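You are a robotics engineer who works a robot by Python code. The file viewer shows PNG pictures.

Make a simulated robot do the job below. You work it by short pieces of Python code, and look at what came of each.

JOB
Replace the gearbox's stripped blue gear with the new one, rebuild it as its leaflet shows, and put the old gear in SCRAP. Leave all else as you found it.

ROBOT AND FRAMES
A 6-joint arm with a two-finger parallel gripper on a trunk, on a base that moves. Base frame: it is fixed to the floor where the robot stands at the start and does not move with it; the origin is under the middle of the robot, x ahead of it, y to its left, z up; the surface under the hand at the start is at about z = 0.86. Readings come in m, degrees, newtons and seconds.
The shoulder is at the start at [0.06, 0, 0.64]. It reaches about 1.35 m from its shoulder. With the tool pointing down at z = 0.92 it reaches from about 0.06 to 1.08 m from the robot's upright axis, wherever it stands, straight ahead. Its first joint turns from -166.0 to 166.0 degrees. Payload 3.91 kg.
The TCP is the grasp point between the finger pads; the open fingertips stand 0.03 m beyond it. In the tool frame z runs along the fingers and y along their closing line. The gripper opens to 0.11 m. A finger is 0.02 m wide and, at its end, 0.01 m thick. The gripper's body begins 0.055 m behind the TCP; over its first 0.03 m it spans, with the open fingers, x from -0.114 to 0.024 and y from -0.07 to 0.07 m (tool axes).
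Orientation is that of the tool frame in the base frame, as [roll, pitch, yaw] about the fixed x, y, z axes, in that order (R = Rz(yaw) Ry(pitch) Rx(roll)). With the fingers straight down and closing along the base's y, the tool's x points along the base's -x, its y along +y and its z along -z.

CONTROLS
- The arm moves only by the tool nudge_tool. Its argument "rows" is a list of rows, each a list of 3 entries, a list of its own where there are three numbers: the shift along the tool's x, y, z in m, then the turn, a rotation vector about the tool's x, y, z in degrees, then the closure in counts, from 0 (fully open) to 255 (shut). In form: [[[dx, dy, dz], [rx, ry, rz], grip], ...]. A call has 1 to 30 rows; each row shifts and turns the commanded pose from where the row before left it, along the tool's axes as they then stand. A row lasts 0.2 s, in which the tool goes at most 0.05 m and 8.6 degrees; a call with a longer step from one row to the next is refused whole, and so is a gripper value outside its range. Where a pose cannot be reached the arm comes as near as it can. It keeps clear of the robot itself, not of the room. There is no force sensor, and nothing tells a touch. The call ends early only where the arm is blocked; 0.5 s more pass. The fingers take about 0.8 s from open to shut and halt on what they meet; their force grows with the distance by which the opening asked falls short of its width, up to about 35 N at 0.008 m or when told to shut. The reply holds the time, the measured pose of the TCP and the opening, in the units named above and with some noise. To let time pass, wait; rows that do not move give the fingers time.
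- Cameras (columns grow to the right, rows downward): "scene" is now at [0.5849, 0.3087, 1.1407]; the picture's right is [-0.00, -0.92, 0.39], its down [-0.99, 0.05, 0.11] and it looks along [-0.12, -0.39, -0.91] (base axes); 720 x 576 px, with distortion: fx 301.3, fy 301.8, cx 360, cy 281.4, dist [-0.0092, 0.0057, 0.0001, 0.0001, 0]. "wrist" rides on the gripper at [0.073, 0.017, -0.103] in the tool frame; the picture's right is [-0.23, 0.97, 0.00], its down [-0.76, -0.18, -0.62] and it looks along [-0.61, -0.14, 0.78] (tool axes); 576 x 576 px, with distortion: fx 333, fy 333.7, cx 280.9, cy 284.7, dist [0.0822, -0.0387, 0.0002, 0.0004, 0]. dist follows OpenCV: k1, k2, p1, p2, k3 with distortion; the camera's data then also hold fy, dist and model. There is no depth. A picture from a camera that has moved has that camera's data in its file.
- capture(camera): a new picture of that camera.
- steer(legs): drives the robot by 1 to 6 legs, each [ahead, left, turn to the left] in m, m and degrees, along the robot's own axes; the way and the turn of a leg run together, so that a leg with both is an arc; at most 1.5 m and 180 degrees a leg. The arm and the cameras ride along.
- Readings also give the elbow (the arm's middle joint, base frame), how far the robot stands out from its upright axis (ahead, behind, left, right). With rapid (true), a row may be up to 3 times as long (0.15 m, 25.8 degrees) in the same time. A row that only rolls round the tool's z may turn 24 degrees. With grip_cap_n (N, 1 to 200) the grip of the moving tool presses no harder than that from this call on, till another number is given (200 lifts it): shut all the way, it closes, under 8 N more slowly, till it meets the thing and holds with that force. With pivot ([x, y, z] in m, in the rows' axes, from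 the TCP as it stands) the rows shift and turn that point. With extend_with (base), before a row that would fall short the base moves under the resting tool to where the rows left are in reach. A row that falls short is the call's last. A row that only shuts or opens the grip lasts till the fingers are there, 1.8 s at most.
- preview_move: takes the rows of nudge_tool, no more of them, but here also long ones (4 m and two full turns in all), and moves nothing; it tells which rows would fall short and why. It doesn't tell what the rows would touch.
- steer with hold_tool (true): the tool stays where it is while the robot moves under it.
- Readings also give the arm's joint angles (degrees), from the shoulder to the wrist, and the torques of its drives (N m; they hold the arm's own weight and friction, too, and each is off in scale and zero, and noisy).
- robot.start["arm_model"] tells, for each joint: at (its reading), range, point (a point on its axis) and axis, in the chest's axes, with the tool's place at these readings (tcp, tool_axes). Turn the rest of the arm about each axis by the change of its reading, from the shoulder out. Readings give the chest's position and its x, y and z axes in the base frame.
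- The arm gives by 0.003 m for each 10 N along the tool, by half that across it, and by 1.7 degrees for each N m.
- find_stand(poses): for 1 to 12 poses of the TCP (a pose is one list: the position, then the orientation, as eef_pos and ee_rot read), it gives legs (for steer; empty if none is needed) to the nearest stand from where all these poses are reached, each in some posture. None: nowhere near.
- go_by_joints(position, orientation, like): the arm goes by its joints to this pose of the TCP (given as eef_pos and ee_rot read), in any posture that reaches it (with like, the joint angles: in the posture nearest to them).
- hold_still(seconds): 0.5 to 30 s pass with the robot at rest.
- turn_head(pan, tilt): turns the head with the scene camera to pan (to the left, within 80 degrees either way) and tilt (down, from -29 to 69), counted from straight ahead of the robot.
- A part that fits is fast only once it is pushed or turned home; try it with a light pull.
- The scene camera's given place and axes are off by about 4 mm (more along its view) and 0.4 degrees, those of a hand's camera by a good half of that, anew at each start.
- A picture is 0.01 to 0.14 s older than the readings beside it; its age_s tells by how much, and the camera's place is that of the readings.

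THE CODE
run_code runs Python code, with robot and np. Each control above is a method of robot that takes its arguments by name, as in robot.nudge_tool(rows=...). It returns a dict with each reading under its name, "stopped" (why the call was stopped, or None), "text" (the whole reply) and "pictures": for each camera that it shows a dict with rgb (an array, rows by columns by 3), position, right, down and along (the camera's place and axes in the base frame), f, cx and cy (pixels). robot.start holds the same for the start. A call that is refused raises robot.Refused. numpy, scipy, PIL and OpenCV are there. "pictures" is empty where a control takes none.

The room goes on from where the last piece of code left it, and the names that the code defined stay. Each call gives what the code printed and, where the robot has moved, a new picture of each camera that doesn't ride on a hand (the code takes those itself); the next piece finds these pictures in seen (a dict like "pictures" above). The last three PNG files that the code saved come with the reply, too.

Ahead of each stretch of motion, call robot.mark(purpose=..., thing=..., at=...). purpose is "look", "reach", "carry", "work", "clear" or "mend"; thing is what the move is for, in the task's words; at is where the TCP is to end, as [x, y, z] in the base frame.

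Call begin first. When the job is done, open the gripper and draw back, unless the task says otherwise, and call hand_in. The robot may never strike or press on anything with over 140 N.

Request:
begin()

```text
The code runs in /workdir/runs/start0.
t: 0.0
eef_pos: [0.4856, 0.3448, 1.0971]
ee_rot: [179.9, 0.1, -180.0]
finger_gap: 0.11
joint angles: [-39.1, -4.4, 0.0, 92.0, 0.0, 92.2, 39.1]
joint torques: [-1.74, -26.07, 0.02, -17.76, 0.03, -0.23, 0.1]
elbow: [0.0592, 0.0009, 1.2346]
robot x, y, heading: [-0.0022, -0.0007, -0.0]
stands out: [0.608, 0.305, 0.416, 0.305]
chest position: [0.0618, 0.0004, 0.6394]
chest axes: [[1.0, 0.0, -0.0023], [0.0, 1.0, -0.0011], [0.0023, 0.0011, 1.0]]
head pan, tilt: [-23.2, 7.1]
at 0 s; pictures: scene
```

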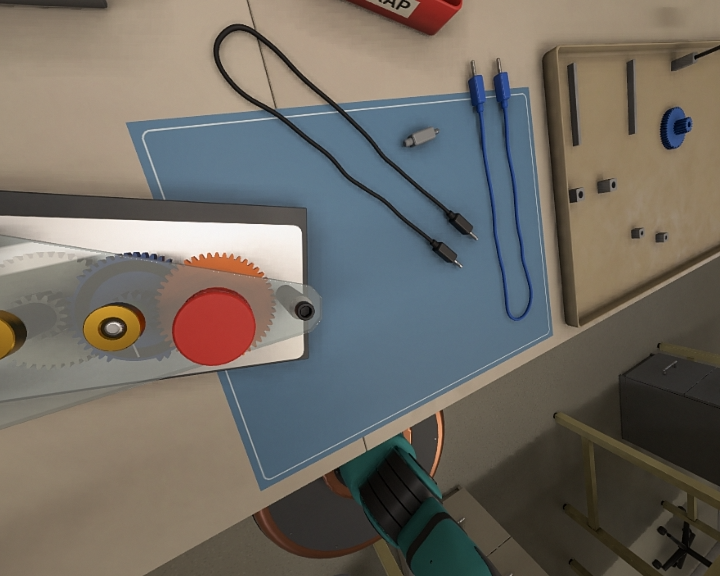

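```python
import json
from PIL import Image
s=robot.start
for k,v in s.items():
    if k!='pictures': print(k, v)
for k,v in s['pictures'].items():
    print(k,{a:(b if a!='rgb' else b.shape) for a,b in v.items()})
w=robot.capture(camera='wrist')
print(w['text'])
for k,v in w['pictures'].items():
    print(k,{a:(b if a!='rgb' else b.shape) for a,b in v.items()})
    Image.fromarray(v['rgb']).resize((1152,1152),Image.LANCZOS).save('w0.png')
Image.fromarray(s['pictures']['scene']['rgb']).resize((1440,1152),Image.LANCZOS).save('s0.png')
```

```text
stopped None
text t: 0.0
eef_pos: [0.4856, 0.3448, 1.0971]
ee_rot: [179.9, 0.1, -180.0]
finger_gap: 0.11
joint angles: [-39.1, -4.4, 0.0, 92.0, 0.0, 92.2, 39.1]
joint torques: [-1.74, -26.07, 0.02, -17.76, 0.03, -0.23, 0.1]
elbow: [0.0592, 0.0009, 1.2346]
robot x, y, heading: [-0.0022, -0.0007, -0.0]
stands out: [0.608, 0.305, 0.416, 0.305]
chest position: [0.0618, 0.0004, 0.6394]
chest axes: [[1.0, 0.0, -0.0023], [0.0, 1.0, -0.0011], [0.0023, 0.0011, 1.0]]
head pan, tilt: [-23.2, 7.1]
t 0.0
eef_pos [0.4856, 0.3448, 1.0971]
ee_rot [179.9, 0.1, -180.0]
finger_gap 0.11
joint angles [-39.1, -4.4, 0.0, 92.0, 0.0, 92.2, 39.1]
joint torques [-1.74, -26.07, 0.02, -17.76, 0.03, -0.23, 0.1]
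elbow [0.0592, 0.0009, 1.2346]
robot x, y, heading [-0.0022, -0.0007, -0.0]
stands out [0.608, 0.305, 0.416, 0.305]
chest position [0.0618, 0.0004, 0.6394]
chest axes [[1.0, 0.0, -0.0023], [0.0, 1.0, -0.0011], [0.0023, 0.0011, 1.0]]
head pan, tilt [-23.2, 7.1]
arm_model {'at': [-39.09, -4.38, 0.0, 91.97, 0.03, 92.21, 39.11], 'range': [[-164.0, 164.0], [-84.0, 118.0], [0.0, 0.0], [2.0, 147.0], [-164.0, 164.0], [-115.0, 115.0], [-172.0, 172.0]], 'point': [[-0.0011, -0.0005, -0.1493], [-0.0015, -0.0007, 0.0007], [-0.0124, -0.0094, 0.1779], [-0.0022, -0.0008, 0.5953], [0.132, 0.1082, 0.6492], [0.4205, 0.3427, 0.6658], [0.4208, 0.3429, 0.5958]], 'axis': [[0.0023, 0.0011, -1.0], [-0.6306, 0.7761, -0.0006], [0.0, 0.0, 0.0], [-0.6306, 0.7761, -0.0006], [0.7753, 0.63, 0.0444], [-0.6306, 0.7761, -0.0001], [0.0046, 0.0036, -1.0]], 'slides': [False, False, False, False, False, False, False], 'tcp': [0.4214, 0.3434, 0.4608], 'tool_axes': [[-1.0, 0.0003, -0.0046], [0.0003, 1.0, 0.0036], [0.0046, 0.0036, -1.0]]}
scene {'position': array([0.5849, 0.3087, 1.1407]), 'right': array([-3.000e-04, -9.194e-01,  3.933e-01]), 'down': array([-0.9924,  0.0488,  0.1134]), 'along': array([-0.1234, -0.3903, -0.9124]), 'f': 301.3, 'cx': 360.0, 'cy': 281.4, 'fy': 301.8, 'dist': array([-0.0092,  0.0057,  0.0001,  0.0001,  0.    ]), 'model': 'radial', 'age_s': 0.028, 'rgb': (576, 720, 3)}
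wrist {'position': array([0.4137, 0.3624, 1.1986]), 'right': array([2.265e-01, 9.740e-01, 5.000e-04]), 'down': array([ 0.7619, -0.1775,  0.623 ]), 'along': array([ 0.6068, -0.1406, -0.7822]), 'f': 333.0, 'cx': 280.9, 'cy': 284.7, 'fy': 333.7, 'dist': array([ 0.0822, -0.0387,  0.0002,  0.0004,  0.    ]), 'model': 'radial', 'age_s': 0.038, 'rgb': (576, 576, 3)}
taken
wrist {'position': array([0.4137, 0.3624, 1.1986]), 'right': array([2.265e-01, 9.740e-01, 5.000e-04]), 'down': array([ 0.7619, -0.1775,  0.623 ]), 'along': array([ 0.6068, -0.1406, -0.7822]), 'f': 333.0, 'cx': 280.9, 'cy': 284.7, 'fy': 333.7, 'dist': array([ 0.0822, -0.0387,  0.0002,  0.0004,  0.    ]), 'model': 'radial', 'age_s': 0.038, 'rgb': (576, 576, 3)}
at 0 s; pictures: w0.png, s0.png
```

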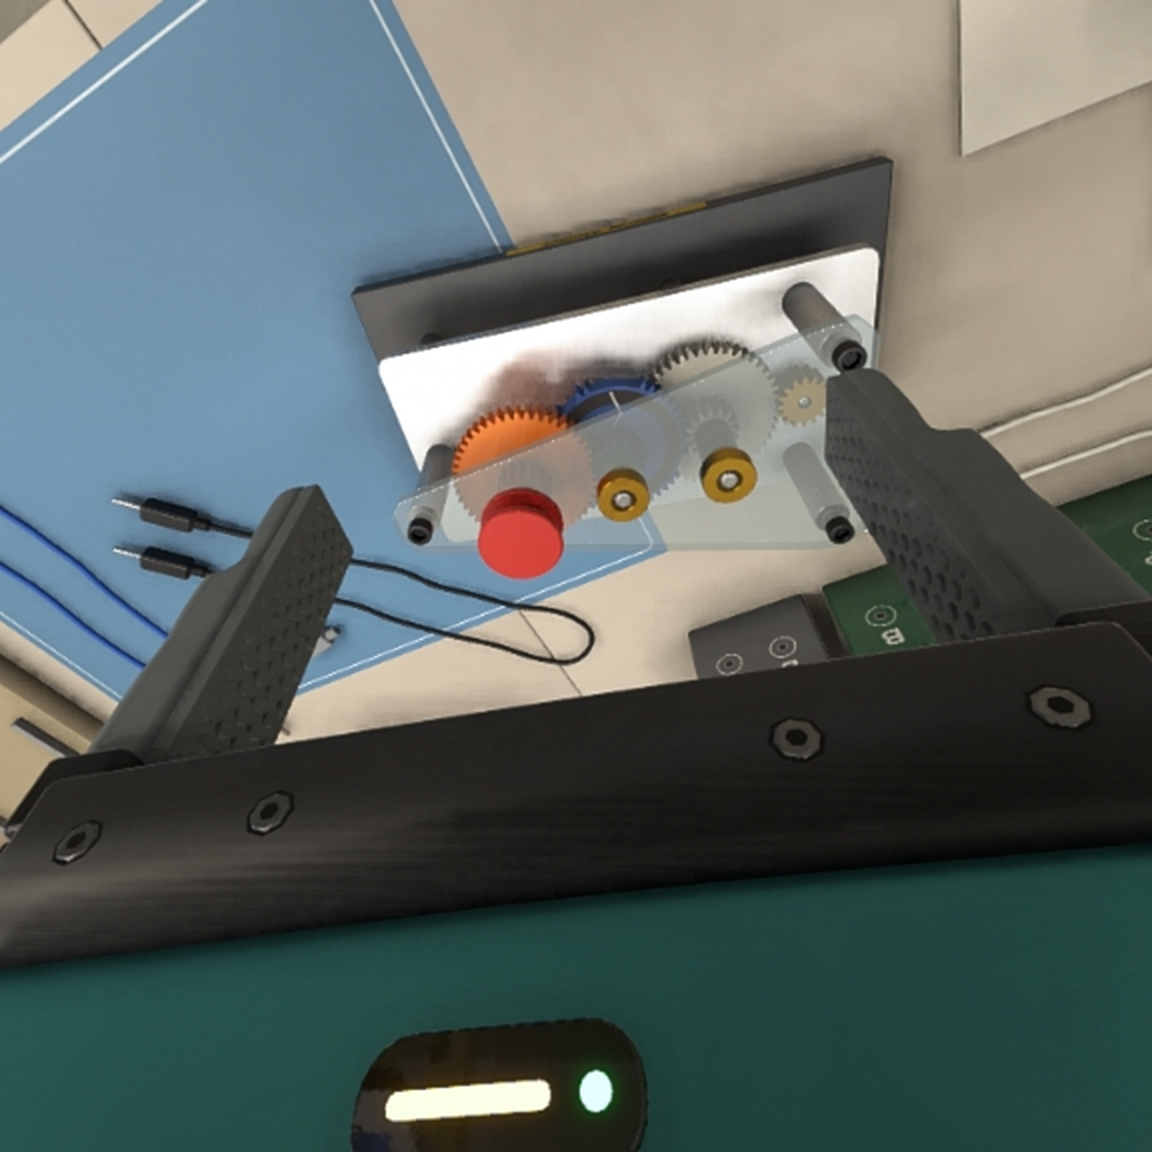

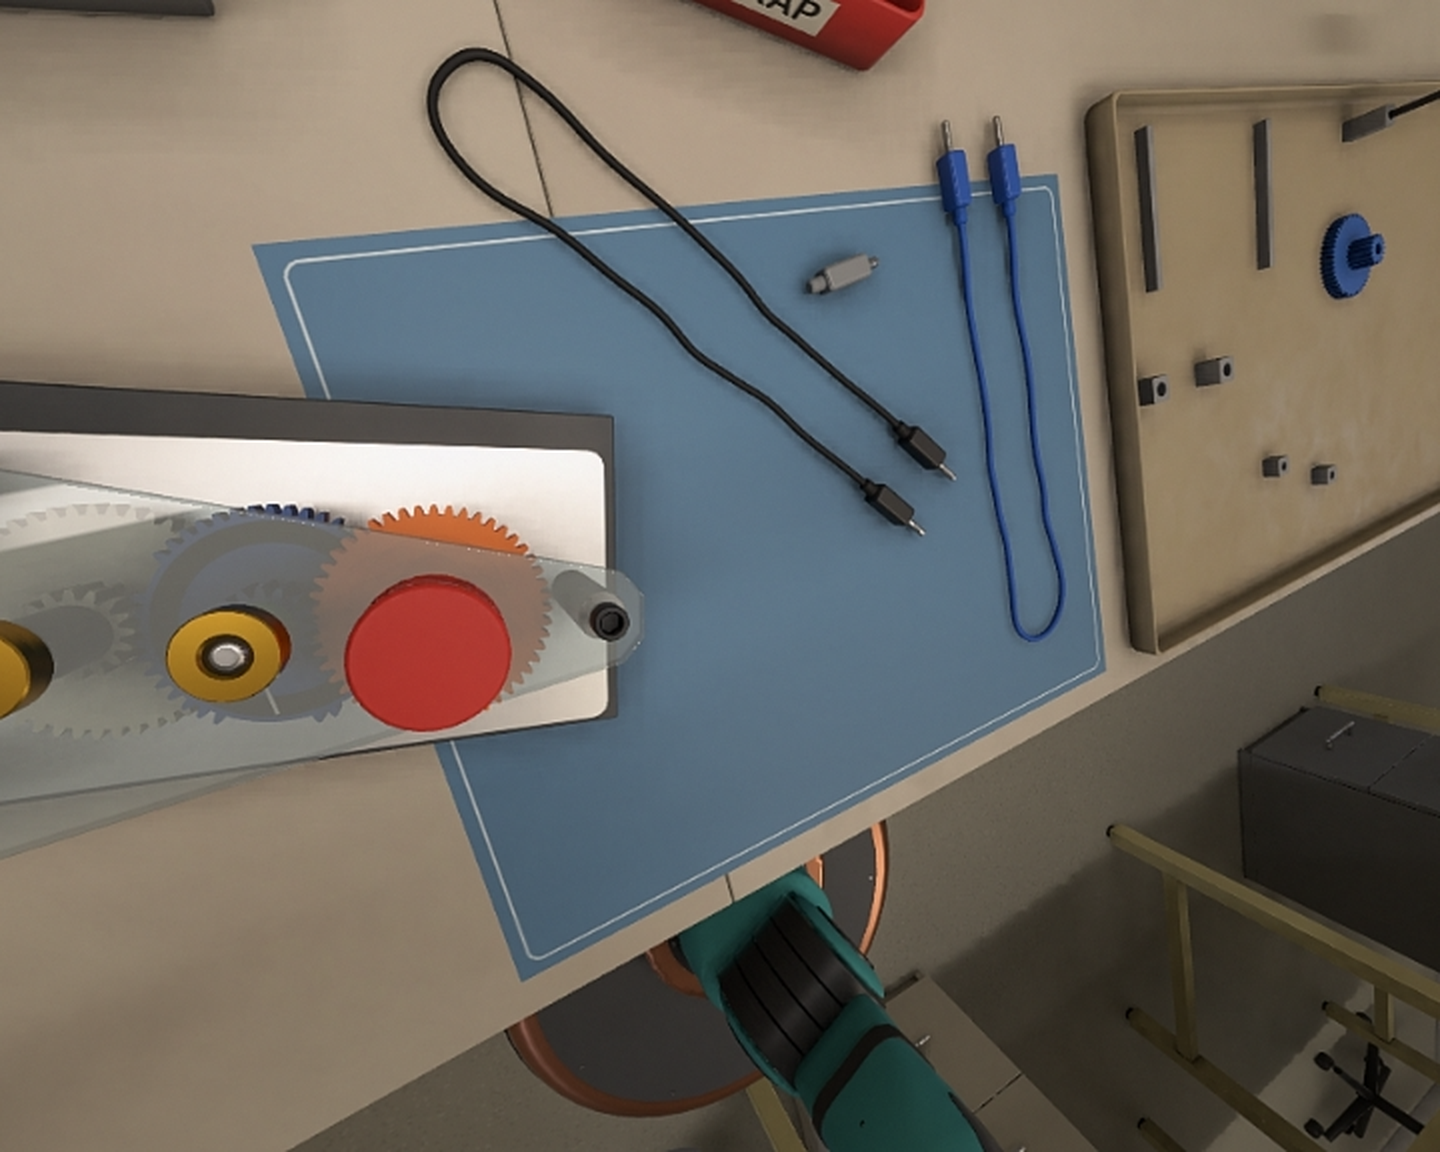

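```python
import cv2
from scipy.spatial.transform import Rotation as Rot
def camR(c): 
    R=np.stack([c['right'],c['down'],c['along']],1)
    u,_,vt=np.linalg.svd(R); return u@vt
def K(c): return np.array([[c['f'],0,c['cx']],[0,c['fy'],c['cy']],[0,0,1.]])
def ray(c,u,v):
    p=cv2.undistortPointsIter(np.array([[[u,v]]],float),K(c),np.array(c['dist'],float),None,None,(cv2.TERM_CRITERIA_COUNT|cv2.TERM_CRITERIA_EPS,50,1e-9))[0,0]
    d=camR(c)@np.array([p[0],p[1],1.]); return np.array(c['position']),d/np.linalg.norm(d)
def onz(c,u,v,z):
    o,d=ray(c,u,v); return o+d*(z-o[2])/d[2]
def proj(c,P):
    P=np.atleast_2d(np.array(P,float)); q=(P-np.array(c['position']))@camR(c)
    x=q[:,0]/q[:,2]; y=q[:,1]/q[:,2]; k1,k2,p1,p2,k3=c['dist']; r2=x*x+y*y
    f=1+k1*r2+k2*r2**2+k3*r2**3
    xd=x*f+2*p1*x*y+p2*(r2+2*x*x); yd=y*f+p1*(r2+2*y*y)+2*p2*x*y
    out=np.stack([c['f']*xd+c['cx'],c['fy']*yd+c['cy']],1)
    out[(q[:,2]<=0)|(r2>3.2)]=-1e4
    return out
def tri(obs):
    A=np.zeros((3,3));b=np.zeros(3);rs=[]
    for c,u,v in obs:
        o,d=ray(c,u,v);M=np.eye(3)-np.outer(d,d);A+=M;b+=M@o;rs.append((o,M))
    p=np.linalg.solve(A,b)
    return p,[round(float(np.linalg.norm(M@(p-o))),4) for o,M in rs]
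def ortho(c,z,x0,x1,y0,y1,res=0.0005,grid=0.05):
    xs=np.arange(x1,x0,-res); ys=np.arange(y1,y0,-res)
    X,Y=np.meshgrid(xs,ys,indexing='ij')
    uv=proj(c,np.stack([X.ravel(),Y.ravel(),np.full(X.size,z)],1)).astype(np.float32)
    im=cv2.remap(c['rgb'],uv[:,0].reshape(X.shape),uv[:,1].reshape(X.shape),cv2.INTER_CUBIC)
    im=np.ascontiguousarray(im)
    if grid:
        for x in np.arange(np.ceil(x0/grid)*grid,x1,grid):
            r=int(round((x1-x)/res)); cv2.line(im,(0,r),(14,r),(255,255,0),1); cv2.putText(im,'%.3f'%x,(16,r+4),0,0.4,(255,255,0),1)
            for y in np.arange(np.ceil(y0/grid)*grid,y1,grid):
                cc=int(round((y1-y)/res)); cv2.drawMarker(im,(cc,r),(0,255,0),cv2.MARKER_CROSS,6,1)
        for y in np.arange(np.ceil(y0/grid)*grid,y1,grid):
            cc=int(round((y1-y)/res)); cv2.line(im,(cc,0),(cc,14),(255,255,0),1); cv2.putText(im,'%.3f'%y,(cc-18,26),0,0.4,(255,255,0),1)
    return im
def save(im,name,s=1):
    I=Image.fromarray(im)
    if s!=1: I=I.resize((int(I.width*s),int(I.height*s)),Image.LANCZOS)
    I.save(name)
def crop(c,u0,v0,u1,v1,name,s=6,step=10):
    im=c['rgb'] if isinstance(c,dict) else c
    M=np.array([[s,0,-u0*s],[0,s,-v0*s]],float)
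    o=cv2.warpAffine(im,M,(int((u1-u0)*s),int((v1-v0)*s)),flags=cv2.INTER_CUBIC)
    if step:
        for u in range(int(np.ceil(u0/step))*step,int(u1),step):
            x=int((u-u0)*s); cv2.line(o,(x,0),(x,8),(255,255,0),1); cv2.putText(o,str(u),(x-12,20),0,0.38,(255,255,0),1)
        for v in range(int(np.ceil(v0/step))*step,int(v1),step):
            y=int((v-v0)*s); cv2.line(o,(0,y),(8,y),(255,255,0),1); cv2.putText(o,str(v),(10,y+4),0,0.38,(255,255,0),1)
    if name: Image.fromarray(o).save(name)
    return o
def cap(n): return robot.capture(camera=n)['pictures'][n]
S0=s['pictures']['scene']; W0=w['pictures']['wrist']
for uv in [(481,77),(480,0),(575,40)]: print(onz(W0,*uv,0.86))
print('knob',tri([(S0,214,326),(W0,260,271)]))
print('collar',tri([(S0,113,328),(W0,312,249)]))
print('screw',tri([(S0,304.5,311),(W0,210,265.5)]))
print('newgear',onz(S0,674,128,0.87))
robot.mark(purpose='look',thing='leaflet',at=[0.4856,0.3448,1.0971])
r=robot.turn_head(pan=40,tilt=15)
print(r['text'])
S1=r['pictures']['scene']
print({a:b for a,b in S1.items() if a!='rgb'})
save(S1['rgb'],'s1.png',2)
```

```text
[0.49610043 0.51743049 0.86      ]
[0.4434729  0.50979277 0.86      ]
[0.48664    0.58676699 0.86      ]
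knob (array([0.55025882, 0.31597263, 1.00243068]), [0.0008, 0.0008])
collar (array([0.54991348, 0.35519572, 0.98749299]), [0.0005, 0.0005])
screw (array([0.54922487, 0.27374989, 0.98337184]), [0.0, 0.0])
newgear [ 0.76961788 -0.35656665  0.87      ]
t: 1.7
eef_pos: [0.4857, 0.3448, 1.0967]
ee_rot: [-180.0, 0.0, -180.0]
finger_gap: 0.11
joint angles: [-39.1, -4.3, 0.0, 92.0, 0.0, 92.3, 39.1]
joint torques: [-1.5, -26.47, -0.16, -17.47, 0.11, -0.3, 0.09]
elbow: [0.0592, 0.0009, 1.2346]
robot x, y, heading: [-0.0022, -0.0007, -0.0]
stands out: [0.605, 0.305, 0.431, 0.305]
chest position: [0.0618, 0.0004, 0.6394]
chest axes: [[1.0, 0.0, -0.0023], [0.0, 1.0, -0.0011], [0.0023, 0.0011, 1.0]]
head pan, tilt: [39.9, 14.9]
Traceback (most recent call last):
  File "code2", line 66, in <module>
    S1=r['pictures']['scene']
       ~~~~~~~~~~~~~^^^^^^^^^
KeyError: 'scene'
at 2 s; pictures: scene
```

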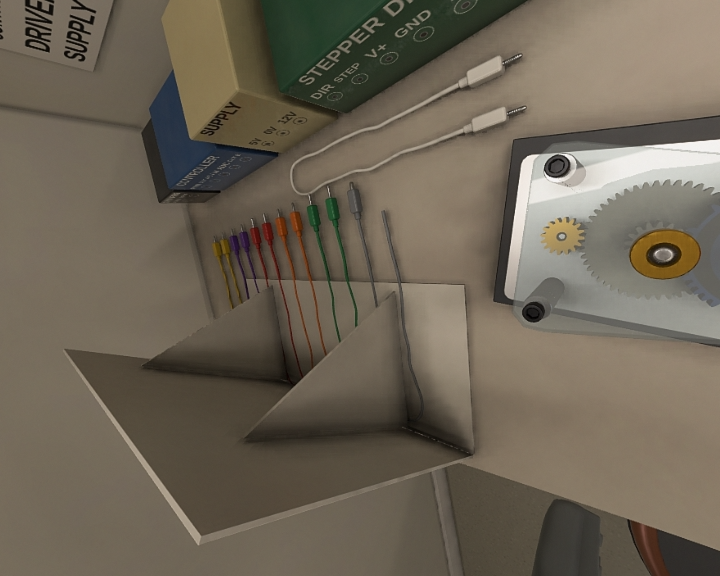

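```python
S1=seen['scene']
print({a:b for a,b in S1.items() if a!='rgb'})
save(S1['rgb'],'s1.png',2)
for uv in [(466,285),(472,456),(245,279),(290,382),(406,427)]: print(uv,onz(S1,*uv,0.86))
save(ortho(S1,0.86,0.25,0.85,0.2,0.95,res=0.0007),'o1.png')
```

```text
{'position': array([0.5722, 0.4064, 1.1539]), 'right': array([-0.0008, -0.7665, -0.6422]), 'down': array([-0.9661, -0.1651,  0.1983]), 'along': array([-0.258 ,  0.6206, -0.7404]), 'f': 301.3, 'cx': 360.0, 'cy': 281.4, 'fy': 301.8, 'dist': array([-0.0092,  0.0057,  0.0001,  0.0001,  0.    ]), 'model': 'radial', 'age_s': 0.036}
(466, 285) [0.48995214 0.51269637 0.86      ]
(472, 456) [0.29391226 0.4876643  0.86      ]
(245, 279) [0.42422861 0.94789958 0.86      ]
(290, 382) [0.24724032 0.82294903 0.86      ]
(406, 427) [0.28530946 0.57400312 0.86      ]
at 2 s; pictures: s1.png, o1.png
```

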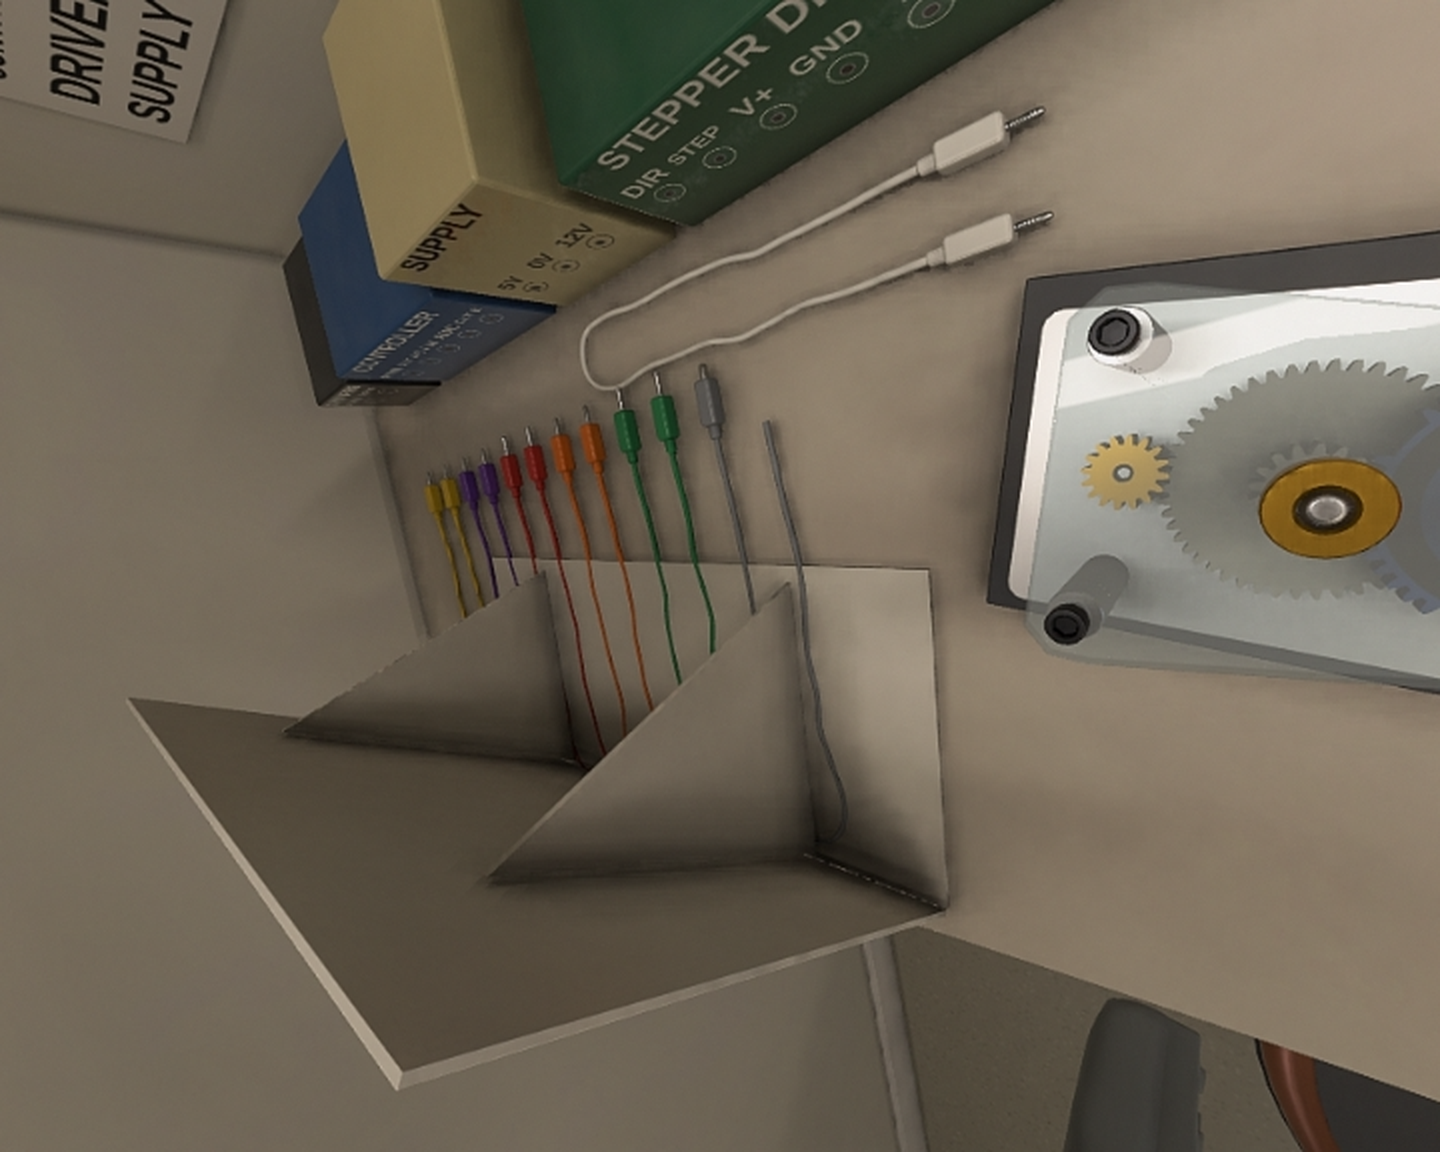

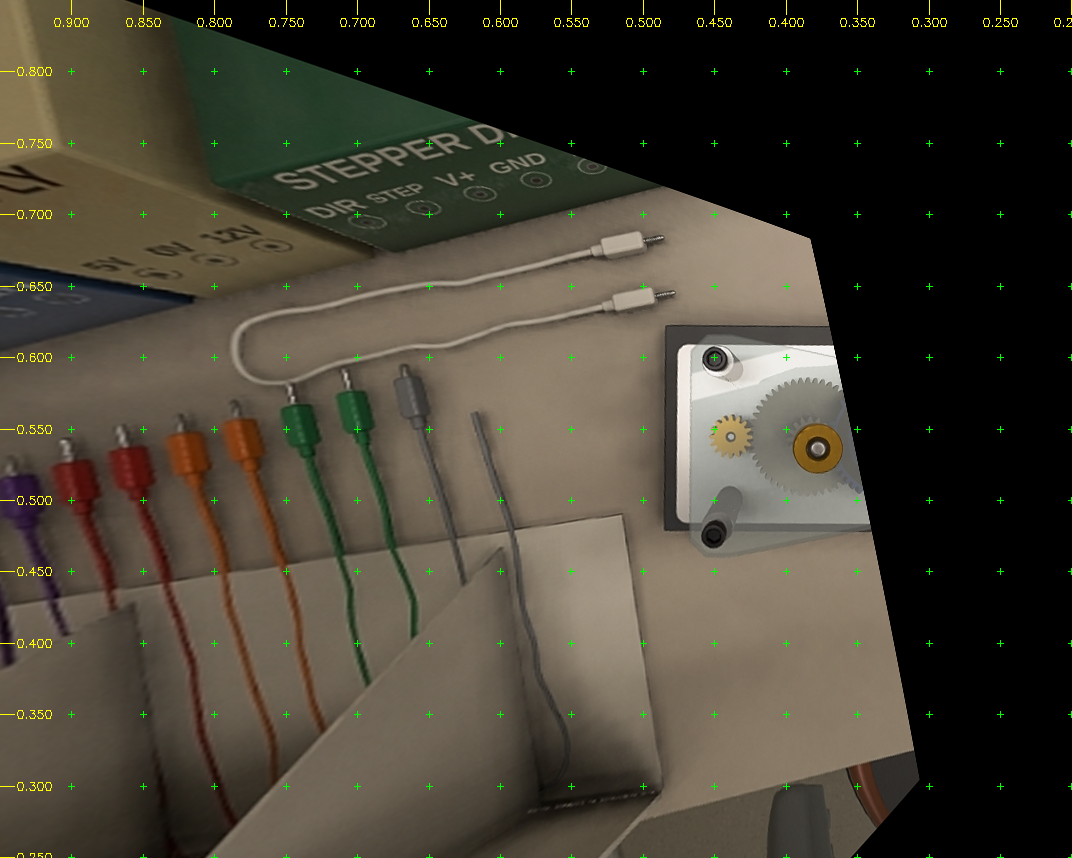

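```python
A=onz(S1,472,456,0.86); B=onz(S1,466,285,0.86); C=onz(S1,245,279,0.86)
e=(C-B)/np.linalg.norm(C-B); print(e)
def onplane(c,u,v,p,n):
    o,d=ray(c,u,v); return o+d*((p-o)@n)/(d@n)
T1=onplane(S1,200,544,A,e); print('top near',T1)
T2=onplane(S1,65,349,C,e); print('top far',T2)
print(onz(S1,65,349,T1[2]))
print(robot.find_stand(poses=[[0.0,0.55,1.12,180,0,-120]]))
import inspect
print([m for m in dir(robot) if not m.startswith('_')])
```

```text
[-1.49324850e-01  9.88788192e-01  2.52244330e-16]
top near [0.44308196 0.51019161 1.12749947]
top far [0.38231644 0.94157009 1.12798061]
[0.37879168 0.95150431 1.12749947]
{'stopped': None, 'text': 'legs: []', 'legs': [], 'pictures': {}}
['Refused', 'start']
at 2 s; pictures: scene
```

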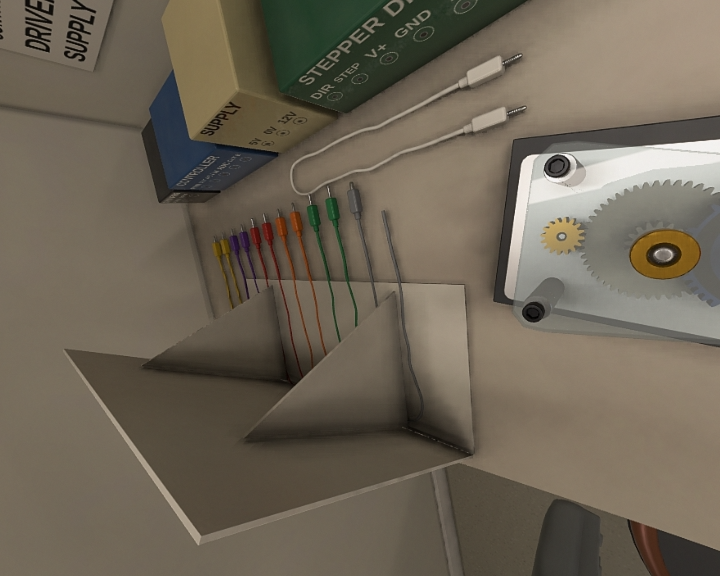

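```python
from scipy.spatial.transform import Slerp
def RY(yaw=0,pitch=0):
    "tool down; yaw = ccw turn from the start orientation, pitch = fingers swung forward"
    return Rot.from_euler('z',yaw,degrees=True)*Rot.from_euler('y',-pitch,degrees=True)*Rot.from_matrix(np.diag([-1.,1,-1]))
class St: pass
st=St(); st.P=np.array([0.4856,0.3448,1.0969]); st.R=RY(); st.g=0; st.last=r
def mpose(r): return np.array(r['eef_pos']),Rot.from_euler('xyz',r['ee_rot'],degrees=True)
def gap2c(g): return int(np.clip(round(255*(1-g/0.11)),0,255))
def torows(poses,P=None,R=None):
    P=st.P if P is None else P; R=st.R if R is None else R; rows=[]
    for p,q,g in poses:
        rows.append([[float(x) for x in R.inv().apply(np.array(p)-P)],[float(x) for x in (R.inv()*q).as_rotvec(degrees=True)],int(round(g))])
        P=np.array(p);R=q
    return rows
def plan(wps,v=0.04,w=7.5,blend=0.03,ease=True):
    "wps: list of (pos, R or None, grip or None); rounded corners, eased ends"
    Ps=[st.P];Rs=[st.R];Gs=[st.g]
    for p,q,g in wps:
        Ps.append(Ps[-1] if p is None else np.array(p,float));Rs.append(Rs[-1] if q is None else q);Gs.append(Gs[-1] if g is None else g)
    Ps=np.array(Ps);n=len(Ps)-1
    L=np.linalg.norm(np.diff(Ps,axis=0),axis=1)
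    us=np.linspace(0,n,n*200+1)
    lin=lambda u: np.array([np.interp(u,np.arange(n+1),Ps[:,k]) for k in range(3)]).T
    X=lin(us)
    bl=blend if hasattr(blend,'__len__') else [blend]*n
    for i in range(1,n):
        b=min(bl[i-1],0.5*L[i-1],0.5*L[i])
        if b<1e-4: continue
        u0=i-b/L[i-1];u1=i+b/L[i]
        m=(us>=u0)&(us<=u1); t=np.interp(us[m],[u0,i,u1],[0,.5,1])[:,None]
        X[m]=(1-t)**2*lin(u0)+2*t*(1-t)*Ps[i]+t*t*lin(u1)
    Q=Slerp(np.arange(n+1),Rot.concatenate(Rs))(us); G=np.interp(us,np.arange(n+1),Gs)
    vv=np.array(v if hasattr(v,'__len__') else [v]*n)[np.minimum(us[:-1].astype(int),n-1)]
    ds=np.maximum(np.linalg.norm(np.diff(X,axis=0),axis=1)/vv,np.degrees((Q[:-1].inv()*Q[1:]).magnitude())/w)+1e-9
    T=np.r_[0,np.cumsum(ds)]; tot=T[-1]
    if ease and tot>1.5:
        N=int(np.ceil(tot+1.0)); wts=np.ones(N); wts[0]=0.55; wts[-1]=0.45
    else:
        N=max(1,int(np.ceil(tot-1e-6))); wts=np.ones(N)
    ts=np.cumsum(wts)/wts.sum()*tot
    uu=np.clip(np.interp(ts,T,us),0,n); uu[-1]=n
    sl=Slerp(np.arange(n+1),Rot.concatenate(Rs))
    return [(np.array([np.interp(u,us,X[:,k]) for k in range(3)]),sl([u])[0],np.interp(u,np.arange(n+1),Gs)) for u in uu]
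def show(r):
    P,R=mpose(r)
    print('t',r['t'],'pos',P,'rot',r['ee_rot'],'gap',r['finger_gap'],'stopped',r['stopped'],'| meas-cmd mm',np.round((P-st.P)*1000,1),'deg',np.round((R*st.R.inv()).as_rotvec(degrees=True),2))
    print('   q',r['joint angles'],'tau',r['joint torques'])
def run(poses,quiet=False,**kw):
    for i in range(0,len(poses),30):
        part=poses[i:i+30]
        r=robot.nudge_tool(rows=torows(part),**kw)
        st.P,st.R,st.g=np.array(part[-1][0]),part[-1][1],int(round(part[-1][2])); st.last=r
        if not quiet or r['stopped']: show(r)
        if r['stopped']:
            print(r['text']); st.P,st.R=mpose(r); break
    return r
def go(wps,v=0.04,w=7.5,blend=0.03,**kw): return run(plan(wps,v,w,blend),**kw)
def prev(poses): 
    idx=np.unique(np.round(np.linspace(0,len(poses)-1,min(30,len(poses)))).astype(int))
    print(len(poses),robot.preview_move(rows=torows([poses[i] for i in idx]))['text'])
Rv=RY(15,20)
pl=plan([([0.20,0.37,1.12],RY(7,8),None),([0.05,0.62,1.07],Rv,None)],v=0.045,blend=0.1)
prev(pl)
for p,q,g in pl: print(np.round(p,3))
```

```text
14 every row is in reach
[0.462 0.347 1.099]
[0.418 0.351 1.102]
[0.375 0.355 1.106]
[0.332 0.358 1.109]
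[0.288 0.362 1.113]
[0.246 0.373 1.115]
[0.207 0.392 1.113]
[0.174 0.421 1.109]
[0.149 0.456 1.103]
[0.126 0.493 1.095]
[0.104 0.529 1.088]
[0.082 0.566 1.081]
[0.06  0.603 1.073]
[0.05 0.62 1.07]
at 2 s; pictures: scene
```

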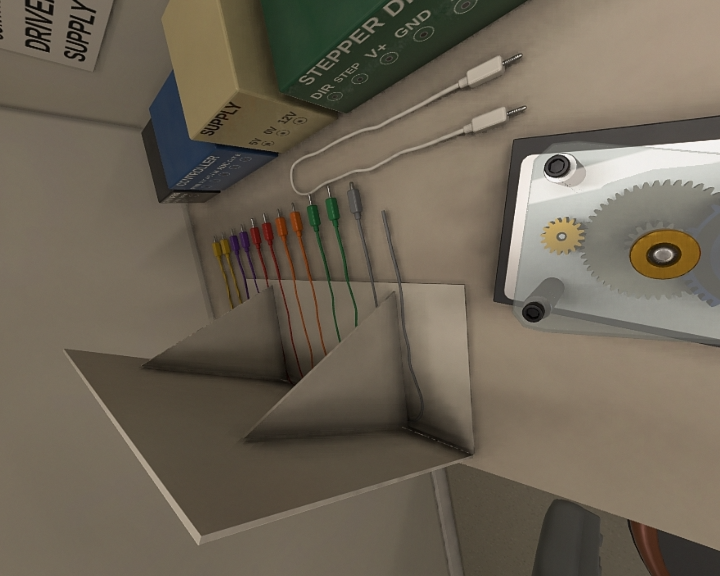

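```python
robot.mark(purpose='look',thing='leaflet',at=[0.05,0.62,1.07])
r=run(pl)
print(r['text']); print(r['pictures'].keys())
r=robot.turn_head(pan=5,tilt=-25)
S2=cap('scene'); print({a:b for a,b in S2.items() if a!='rgb'})
save(S2['rgb'],'s2.png',2)
```

```text
t 5.7 pos [0.0505 0.621  1.0715] rot [179.9, 20.1, -165.2] gap 0.11 stopped None | meas-cmd mm [0.5 1.  1.5] deg [ 0.12 -0.07 -0.17]
   q [-97.4, 1.0, 0.0, 90.3, -19.9, 86.0, 83.5] tau [-2.07, -34.52, 0.06, -18.65, -0.49, -0.24, 0.04]
t: 5.7
eef_pos: [0.0505, 0.621, 1.0715]
ee_rot: [179.9, 20.1, -165.2]
finger_gap: 0.11
joint angles: [-97.4, 1.0, 0.0, 90.3, -19.9, 86.0, 83.5]
joint torques: [-2.07, -34.52, 0.06, -18.65, -0.49, -0.24, 0.04]
elbow: [0.0541, 0.0568, 1.2319]
joints allow a turn about the tool's z of: [80.0, -250.0]
robot x, y, heading: [-0.0022, -0.0007, -0.0]
stands out: [0.305, 0.305, 0.721, 0.305]
chest position: [0.0599, 0.0026, 0.6389]
chest axes: [[1.0, 0.0, -0.0007], [0.0, 1.0, -0.0021], [0.0007, 0.0021, 1.0]]
head pan, tilt: [39.9, 14.9]
dict_keys([])
{'position': array([0.1622, 0.657 , 1.1762]), 'right': array([ 0.2849, -0.9548, -0.0852]), 'down': array([-0.693 , -0.1437, -0.7065]), 'along': array([ 0.6623,  0.2603, -0.7026]), 'f': 301.3, 'cx': 360.0, 'cy': 281.4, 'fy': 301.8, 'dist': array([-0.0092,  0.0057,  0.0001,  0.0001,  0.    ]), 'model': 'radial', 'age_s': 0.015}
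at 7 s; pictures: scene, s2.png
```

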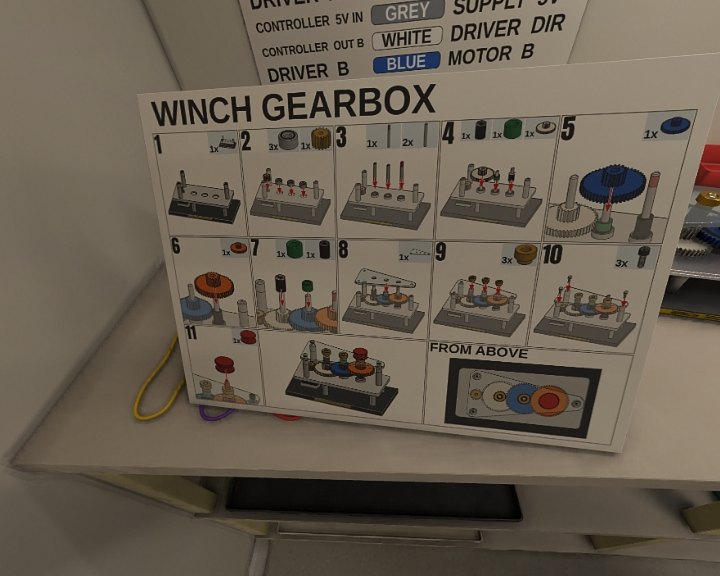

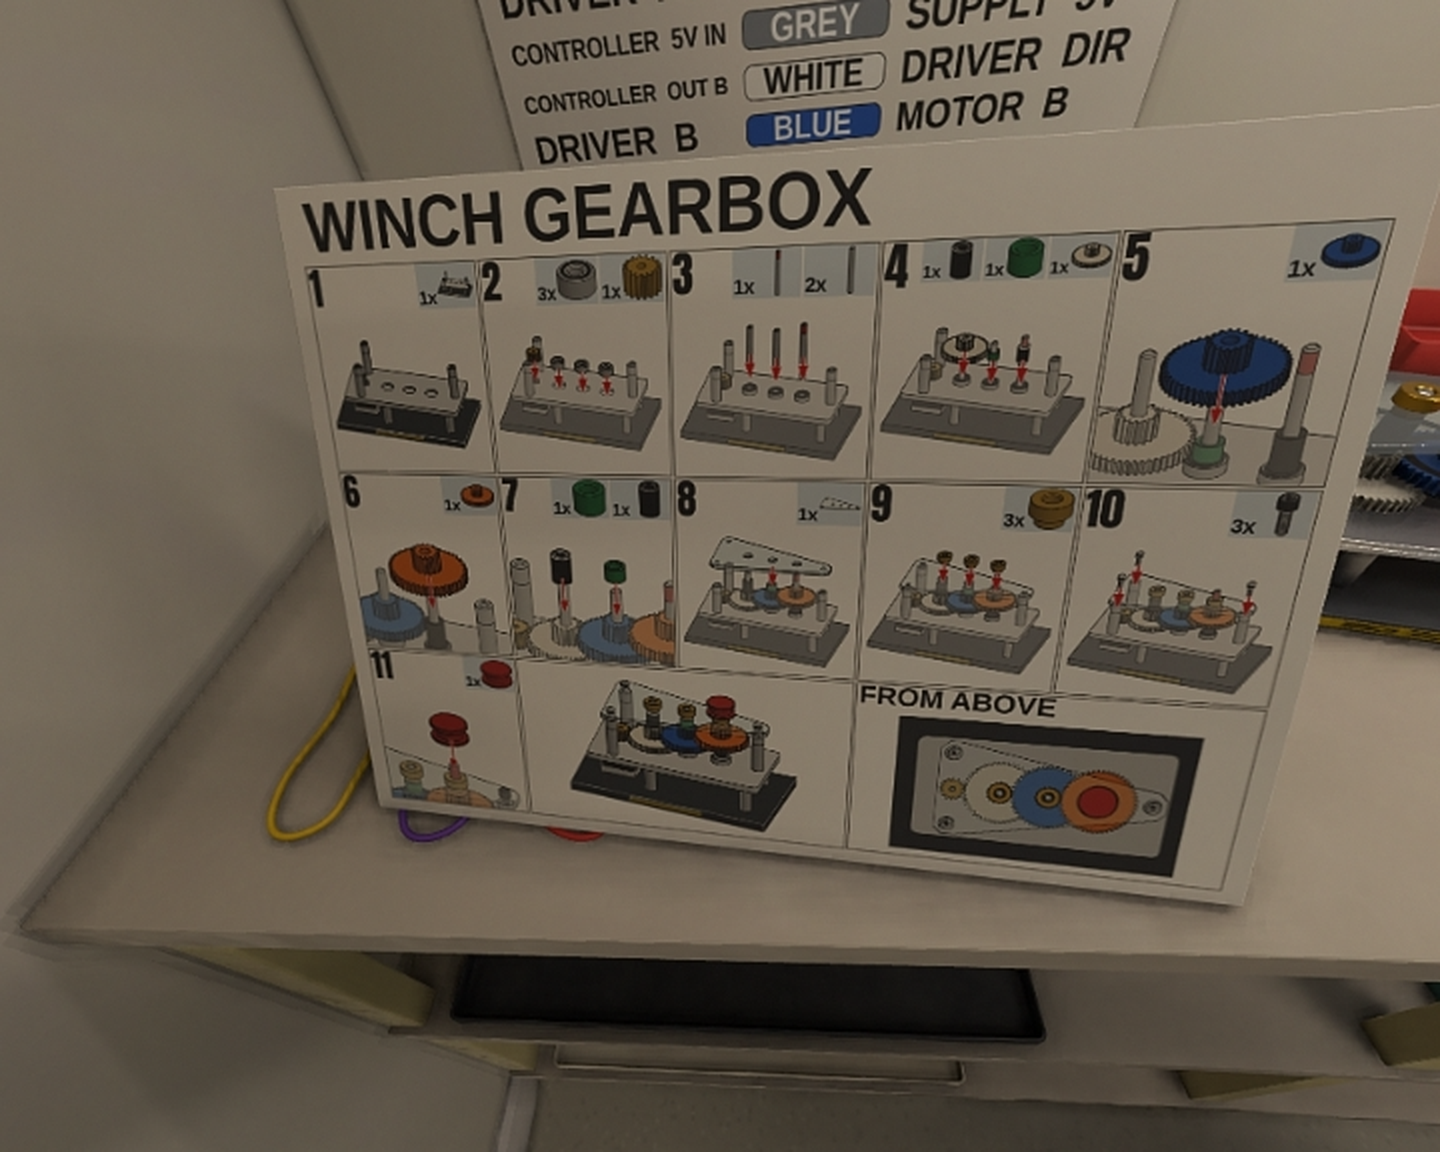

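```python
def capn(n,k=5):
    cs=[cap(n) for _ in range(k)]
    c=dict(cs[-1]); c['rgb']=np.clip(np.mean([x['rgb'].astype(float) for x in cs],0)+.5,0,255).astype(np.uint8)
    for key in ('position','right','down','along'): c[key]=np.mean([x[key] for x in cs],0)
    return c
S2=capn('scene',8); W2=capn('wrist',4)
b=np.clip(S2['rgb'].astype(float)*1.6,0,255).astype(np.uint8)
crop(b,430,100,705,250,'a.png',5,0)
crop(b,160,230,440,420,'b.png',5,0)
crop(b,420,235,680,450,'c.png',5,0)
```

```text
at 7 s; pictures: a.png, b.png, c.png
```

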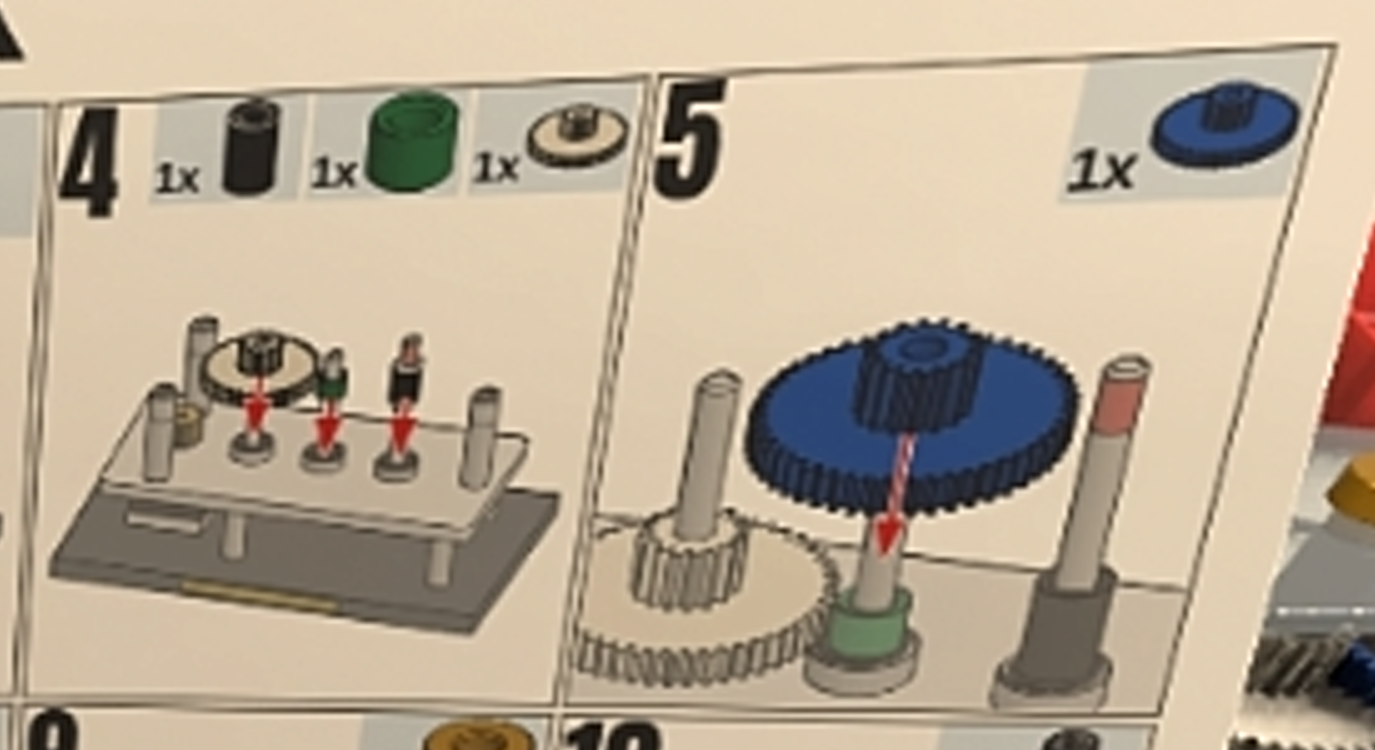

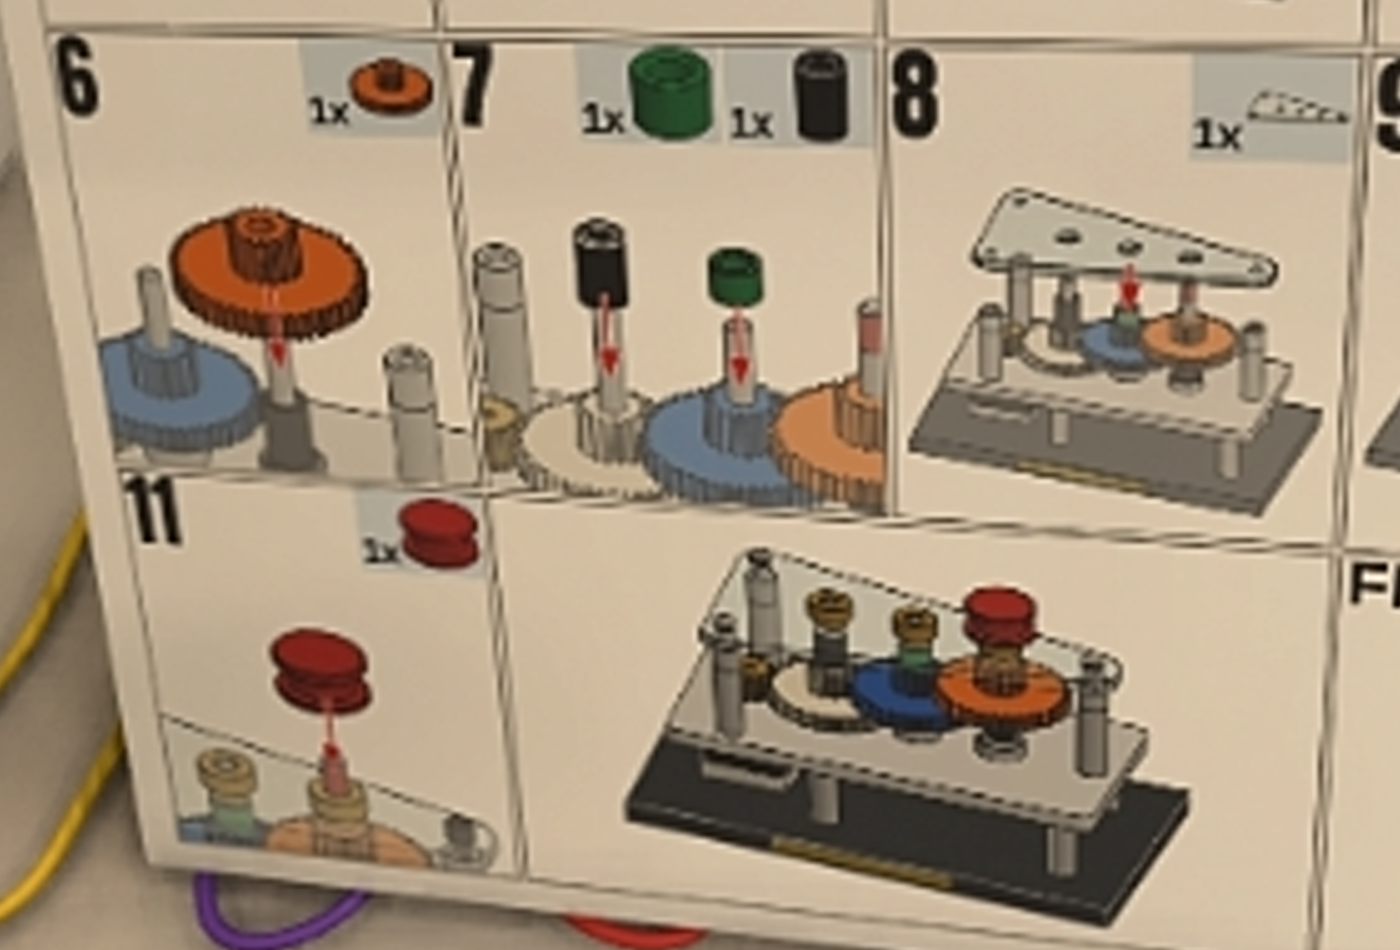

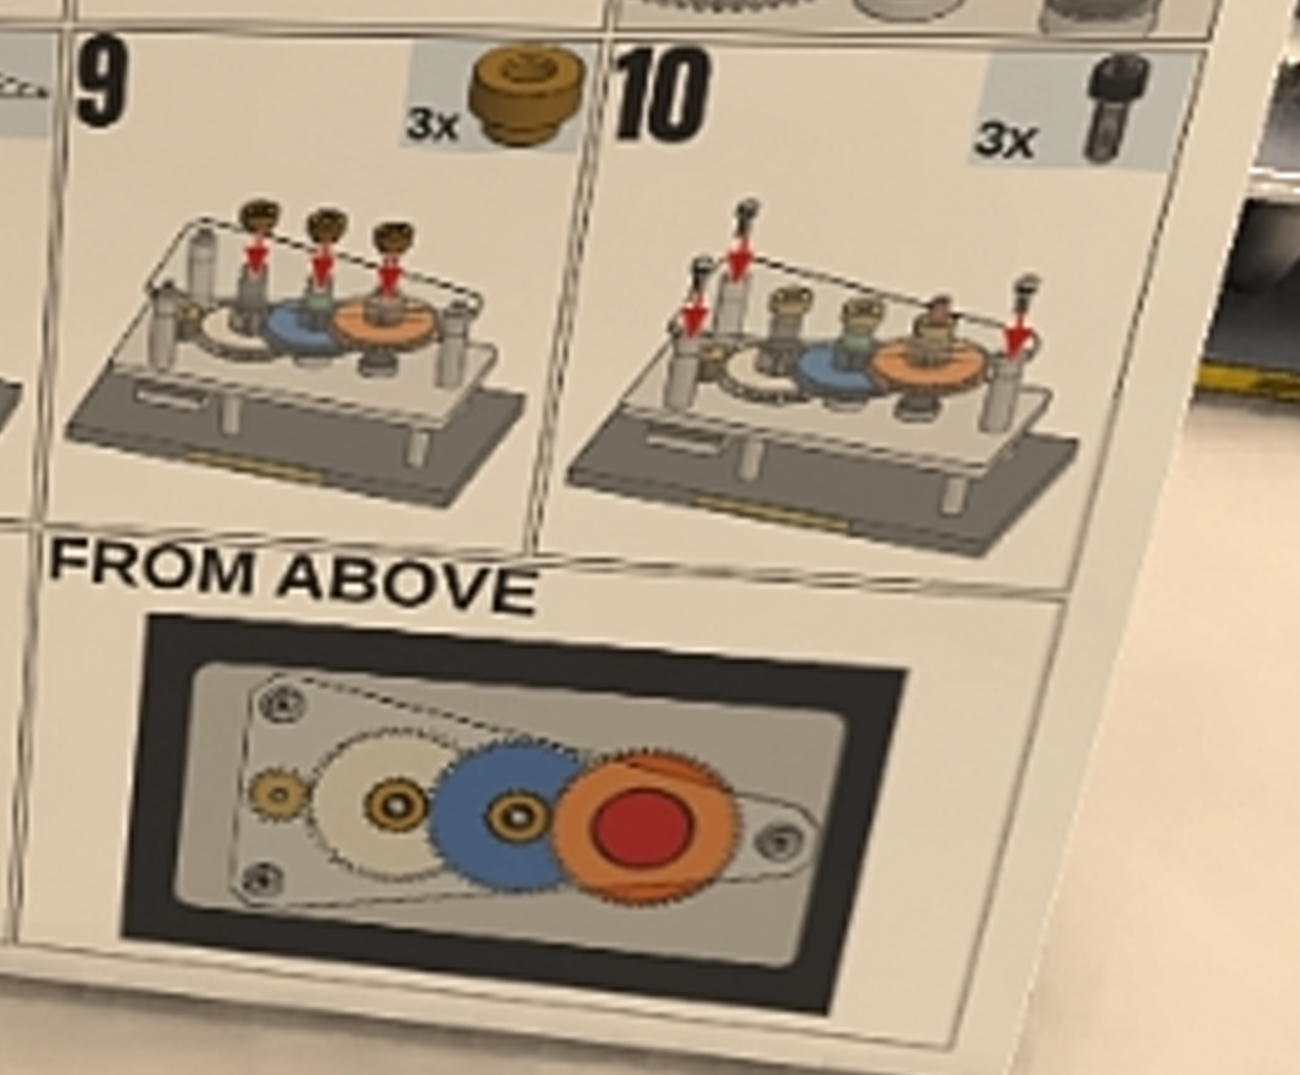

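```python
def intool(c,P,R): return R.inv().apply(np.array(c['position'])-P), R.inv().apply(camR(c).T)
for c,P,R,pt in [(S0,np.array([0.4856,0.3448,1.0971]),RY(),(-23.2,7.1)),(S1,np.array([0.4857,0.3448,1.0967]),RY(),(39.9,14.9)),(S2,*mpose(r),r['head pan, tilt'])]:
    p,a=intool(c,P,R); print(pt,np.round(p,4),np.round(a,3).tolist())
save(W2['rgb'],'a.png',2)
crop(S0,540,20,720,340,'b.png',4,20)
crop(np.clip(S2['rgb']*1.5,0,255).astype(np.uint8),640,120,720,340,'c.png',5,20)
```

```text
(-23.2, 7.1) [-0.0993 -0.0361 -0.0436] [[0.0, -0.919, -0.393], [0.992, 0.049, -0.113], [0.123, -0.39, 0.912]]
(39.9, 14.9) [-0.0865  0.0616 -0.0572] [[0.001, -0.767, 0.642], [0.966, -0.165, -0.198], [0.258, 0.621, 0.74]]
[5.0, -25.0] [-0.146   0.0065 -0.0579] [[-0.0, -0.996, 0.089], [0.906, 0.037, 0.421], [-0.422, 0.081, 0.903]]
at 7 s; pictures: a.png, b.png, c.png
```

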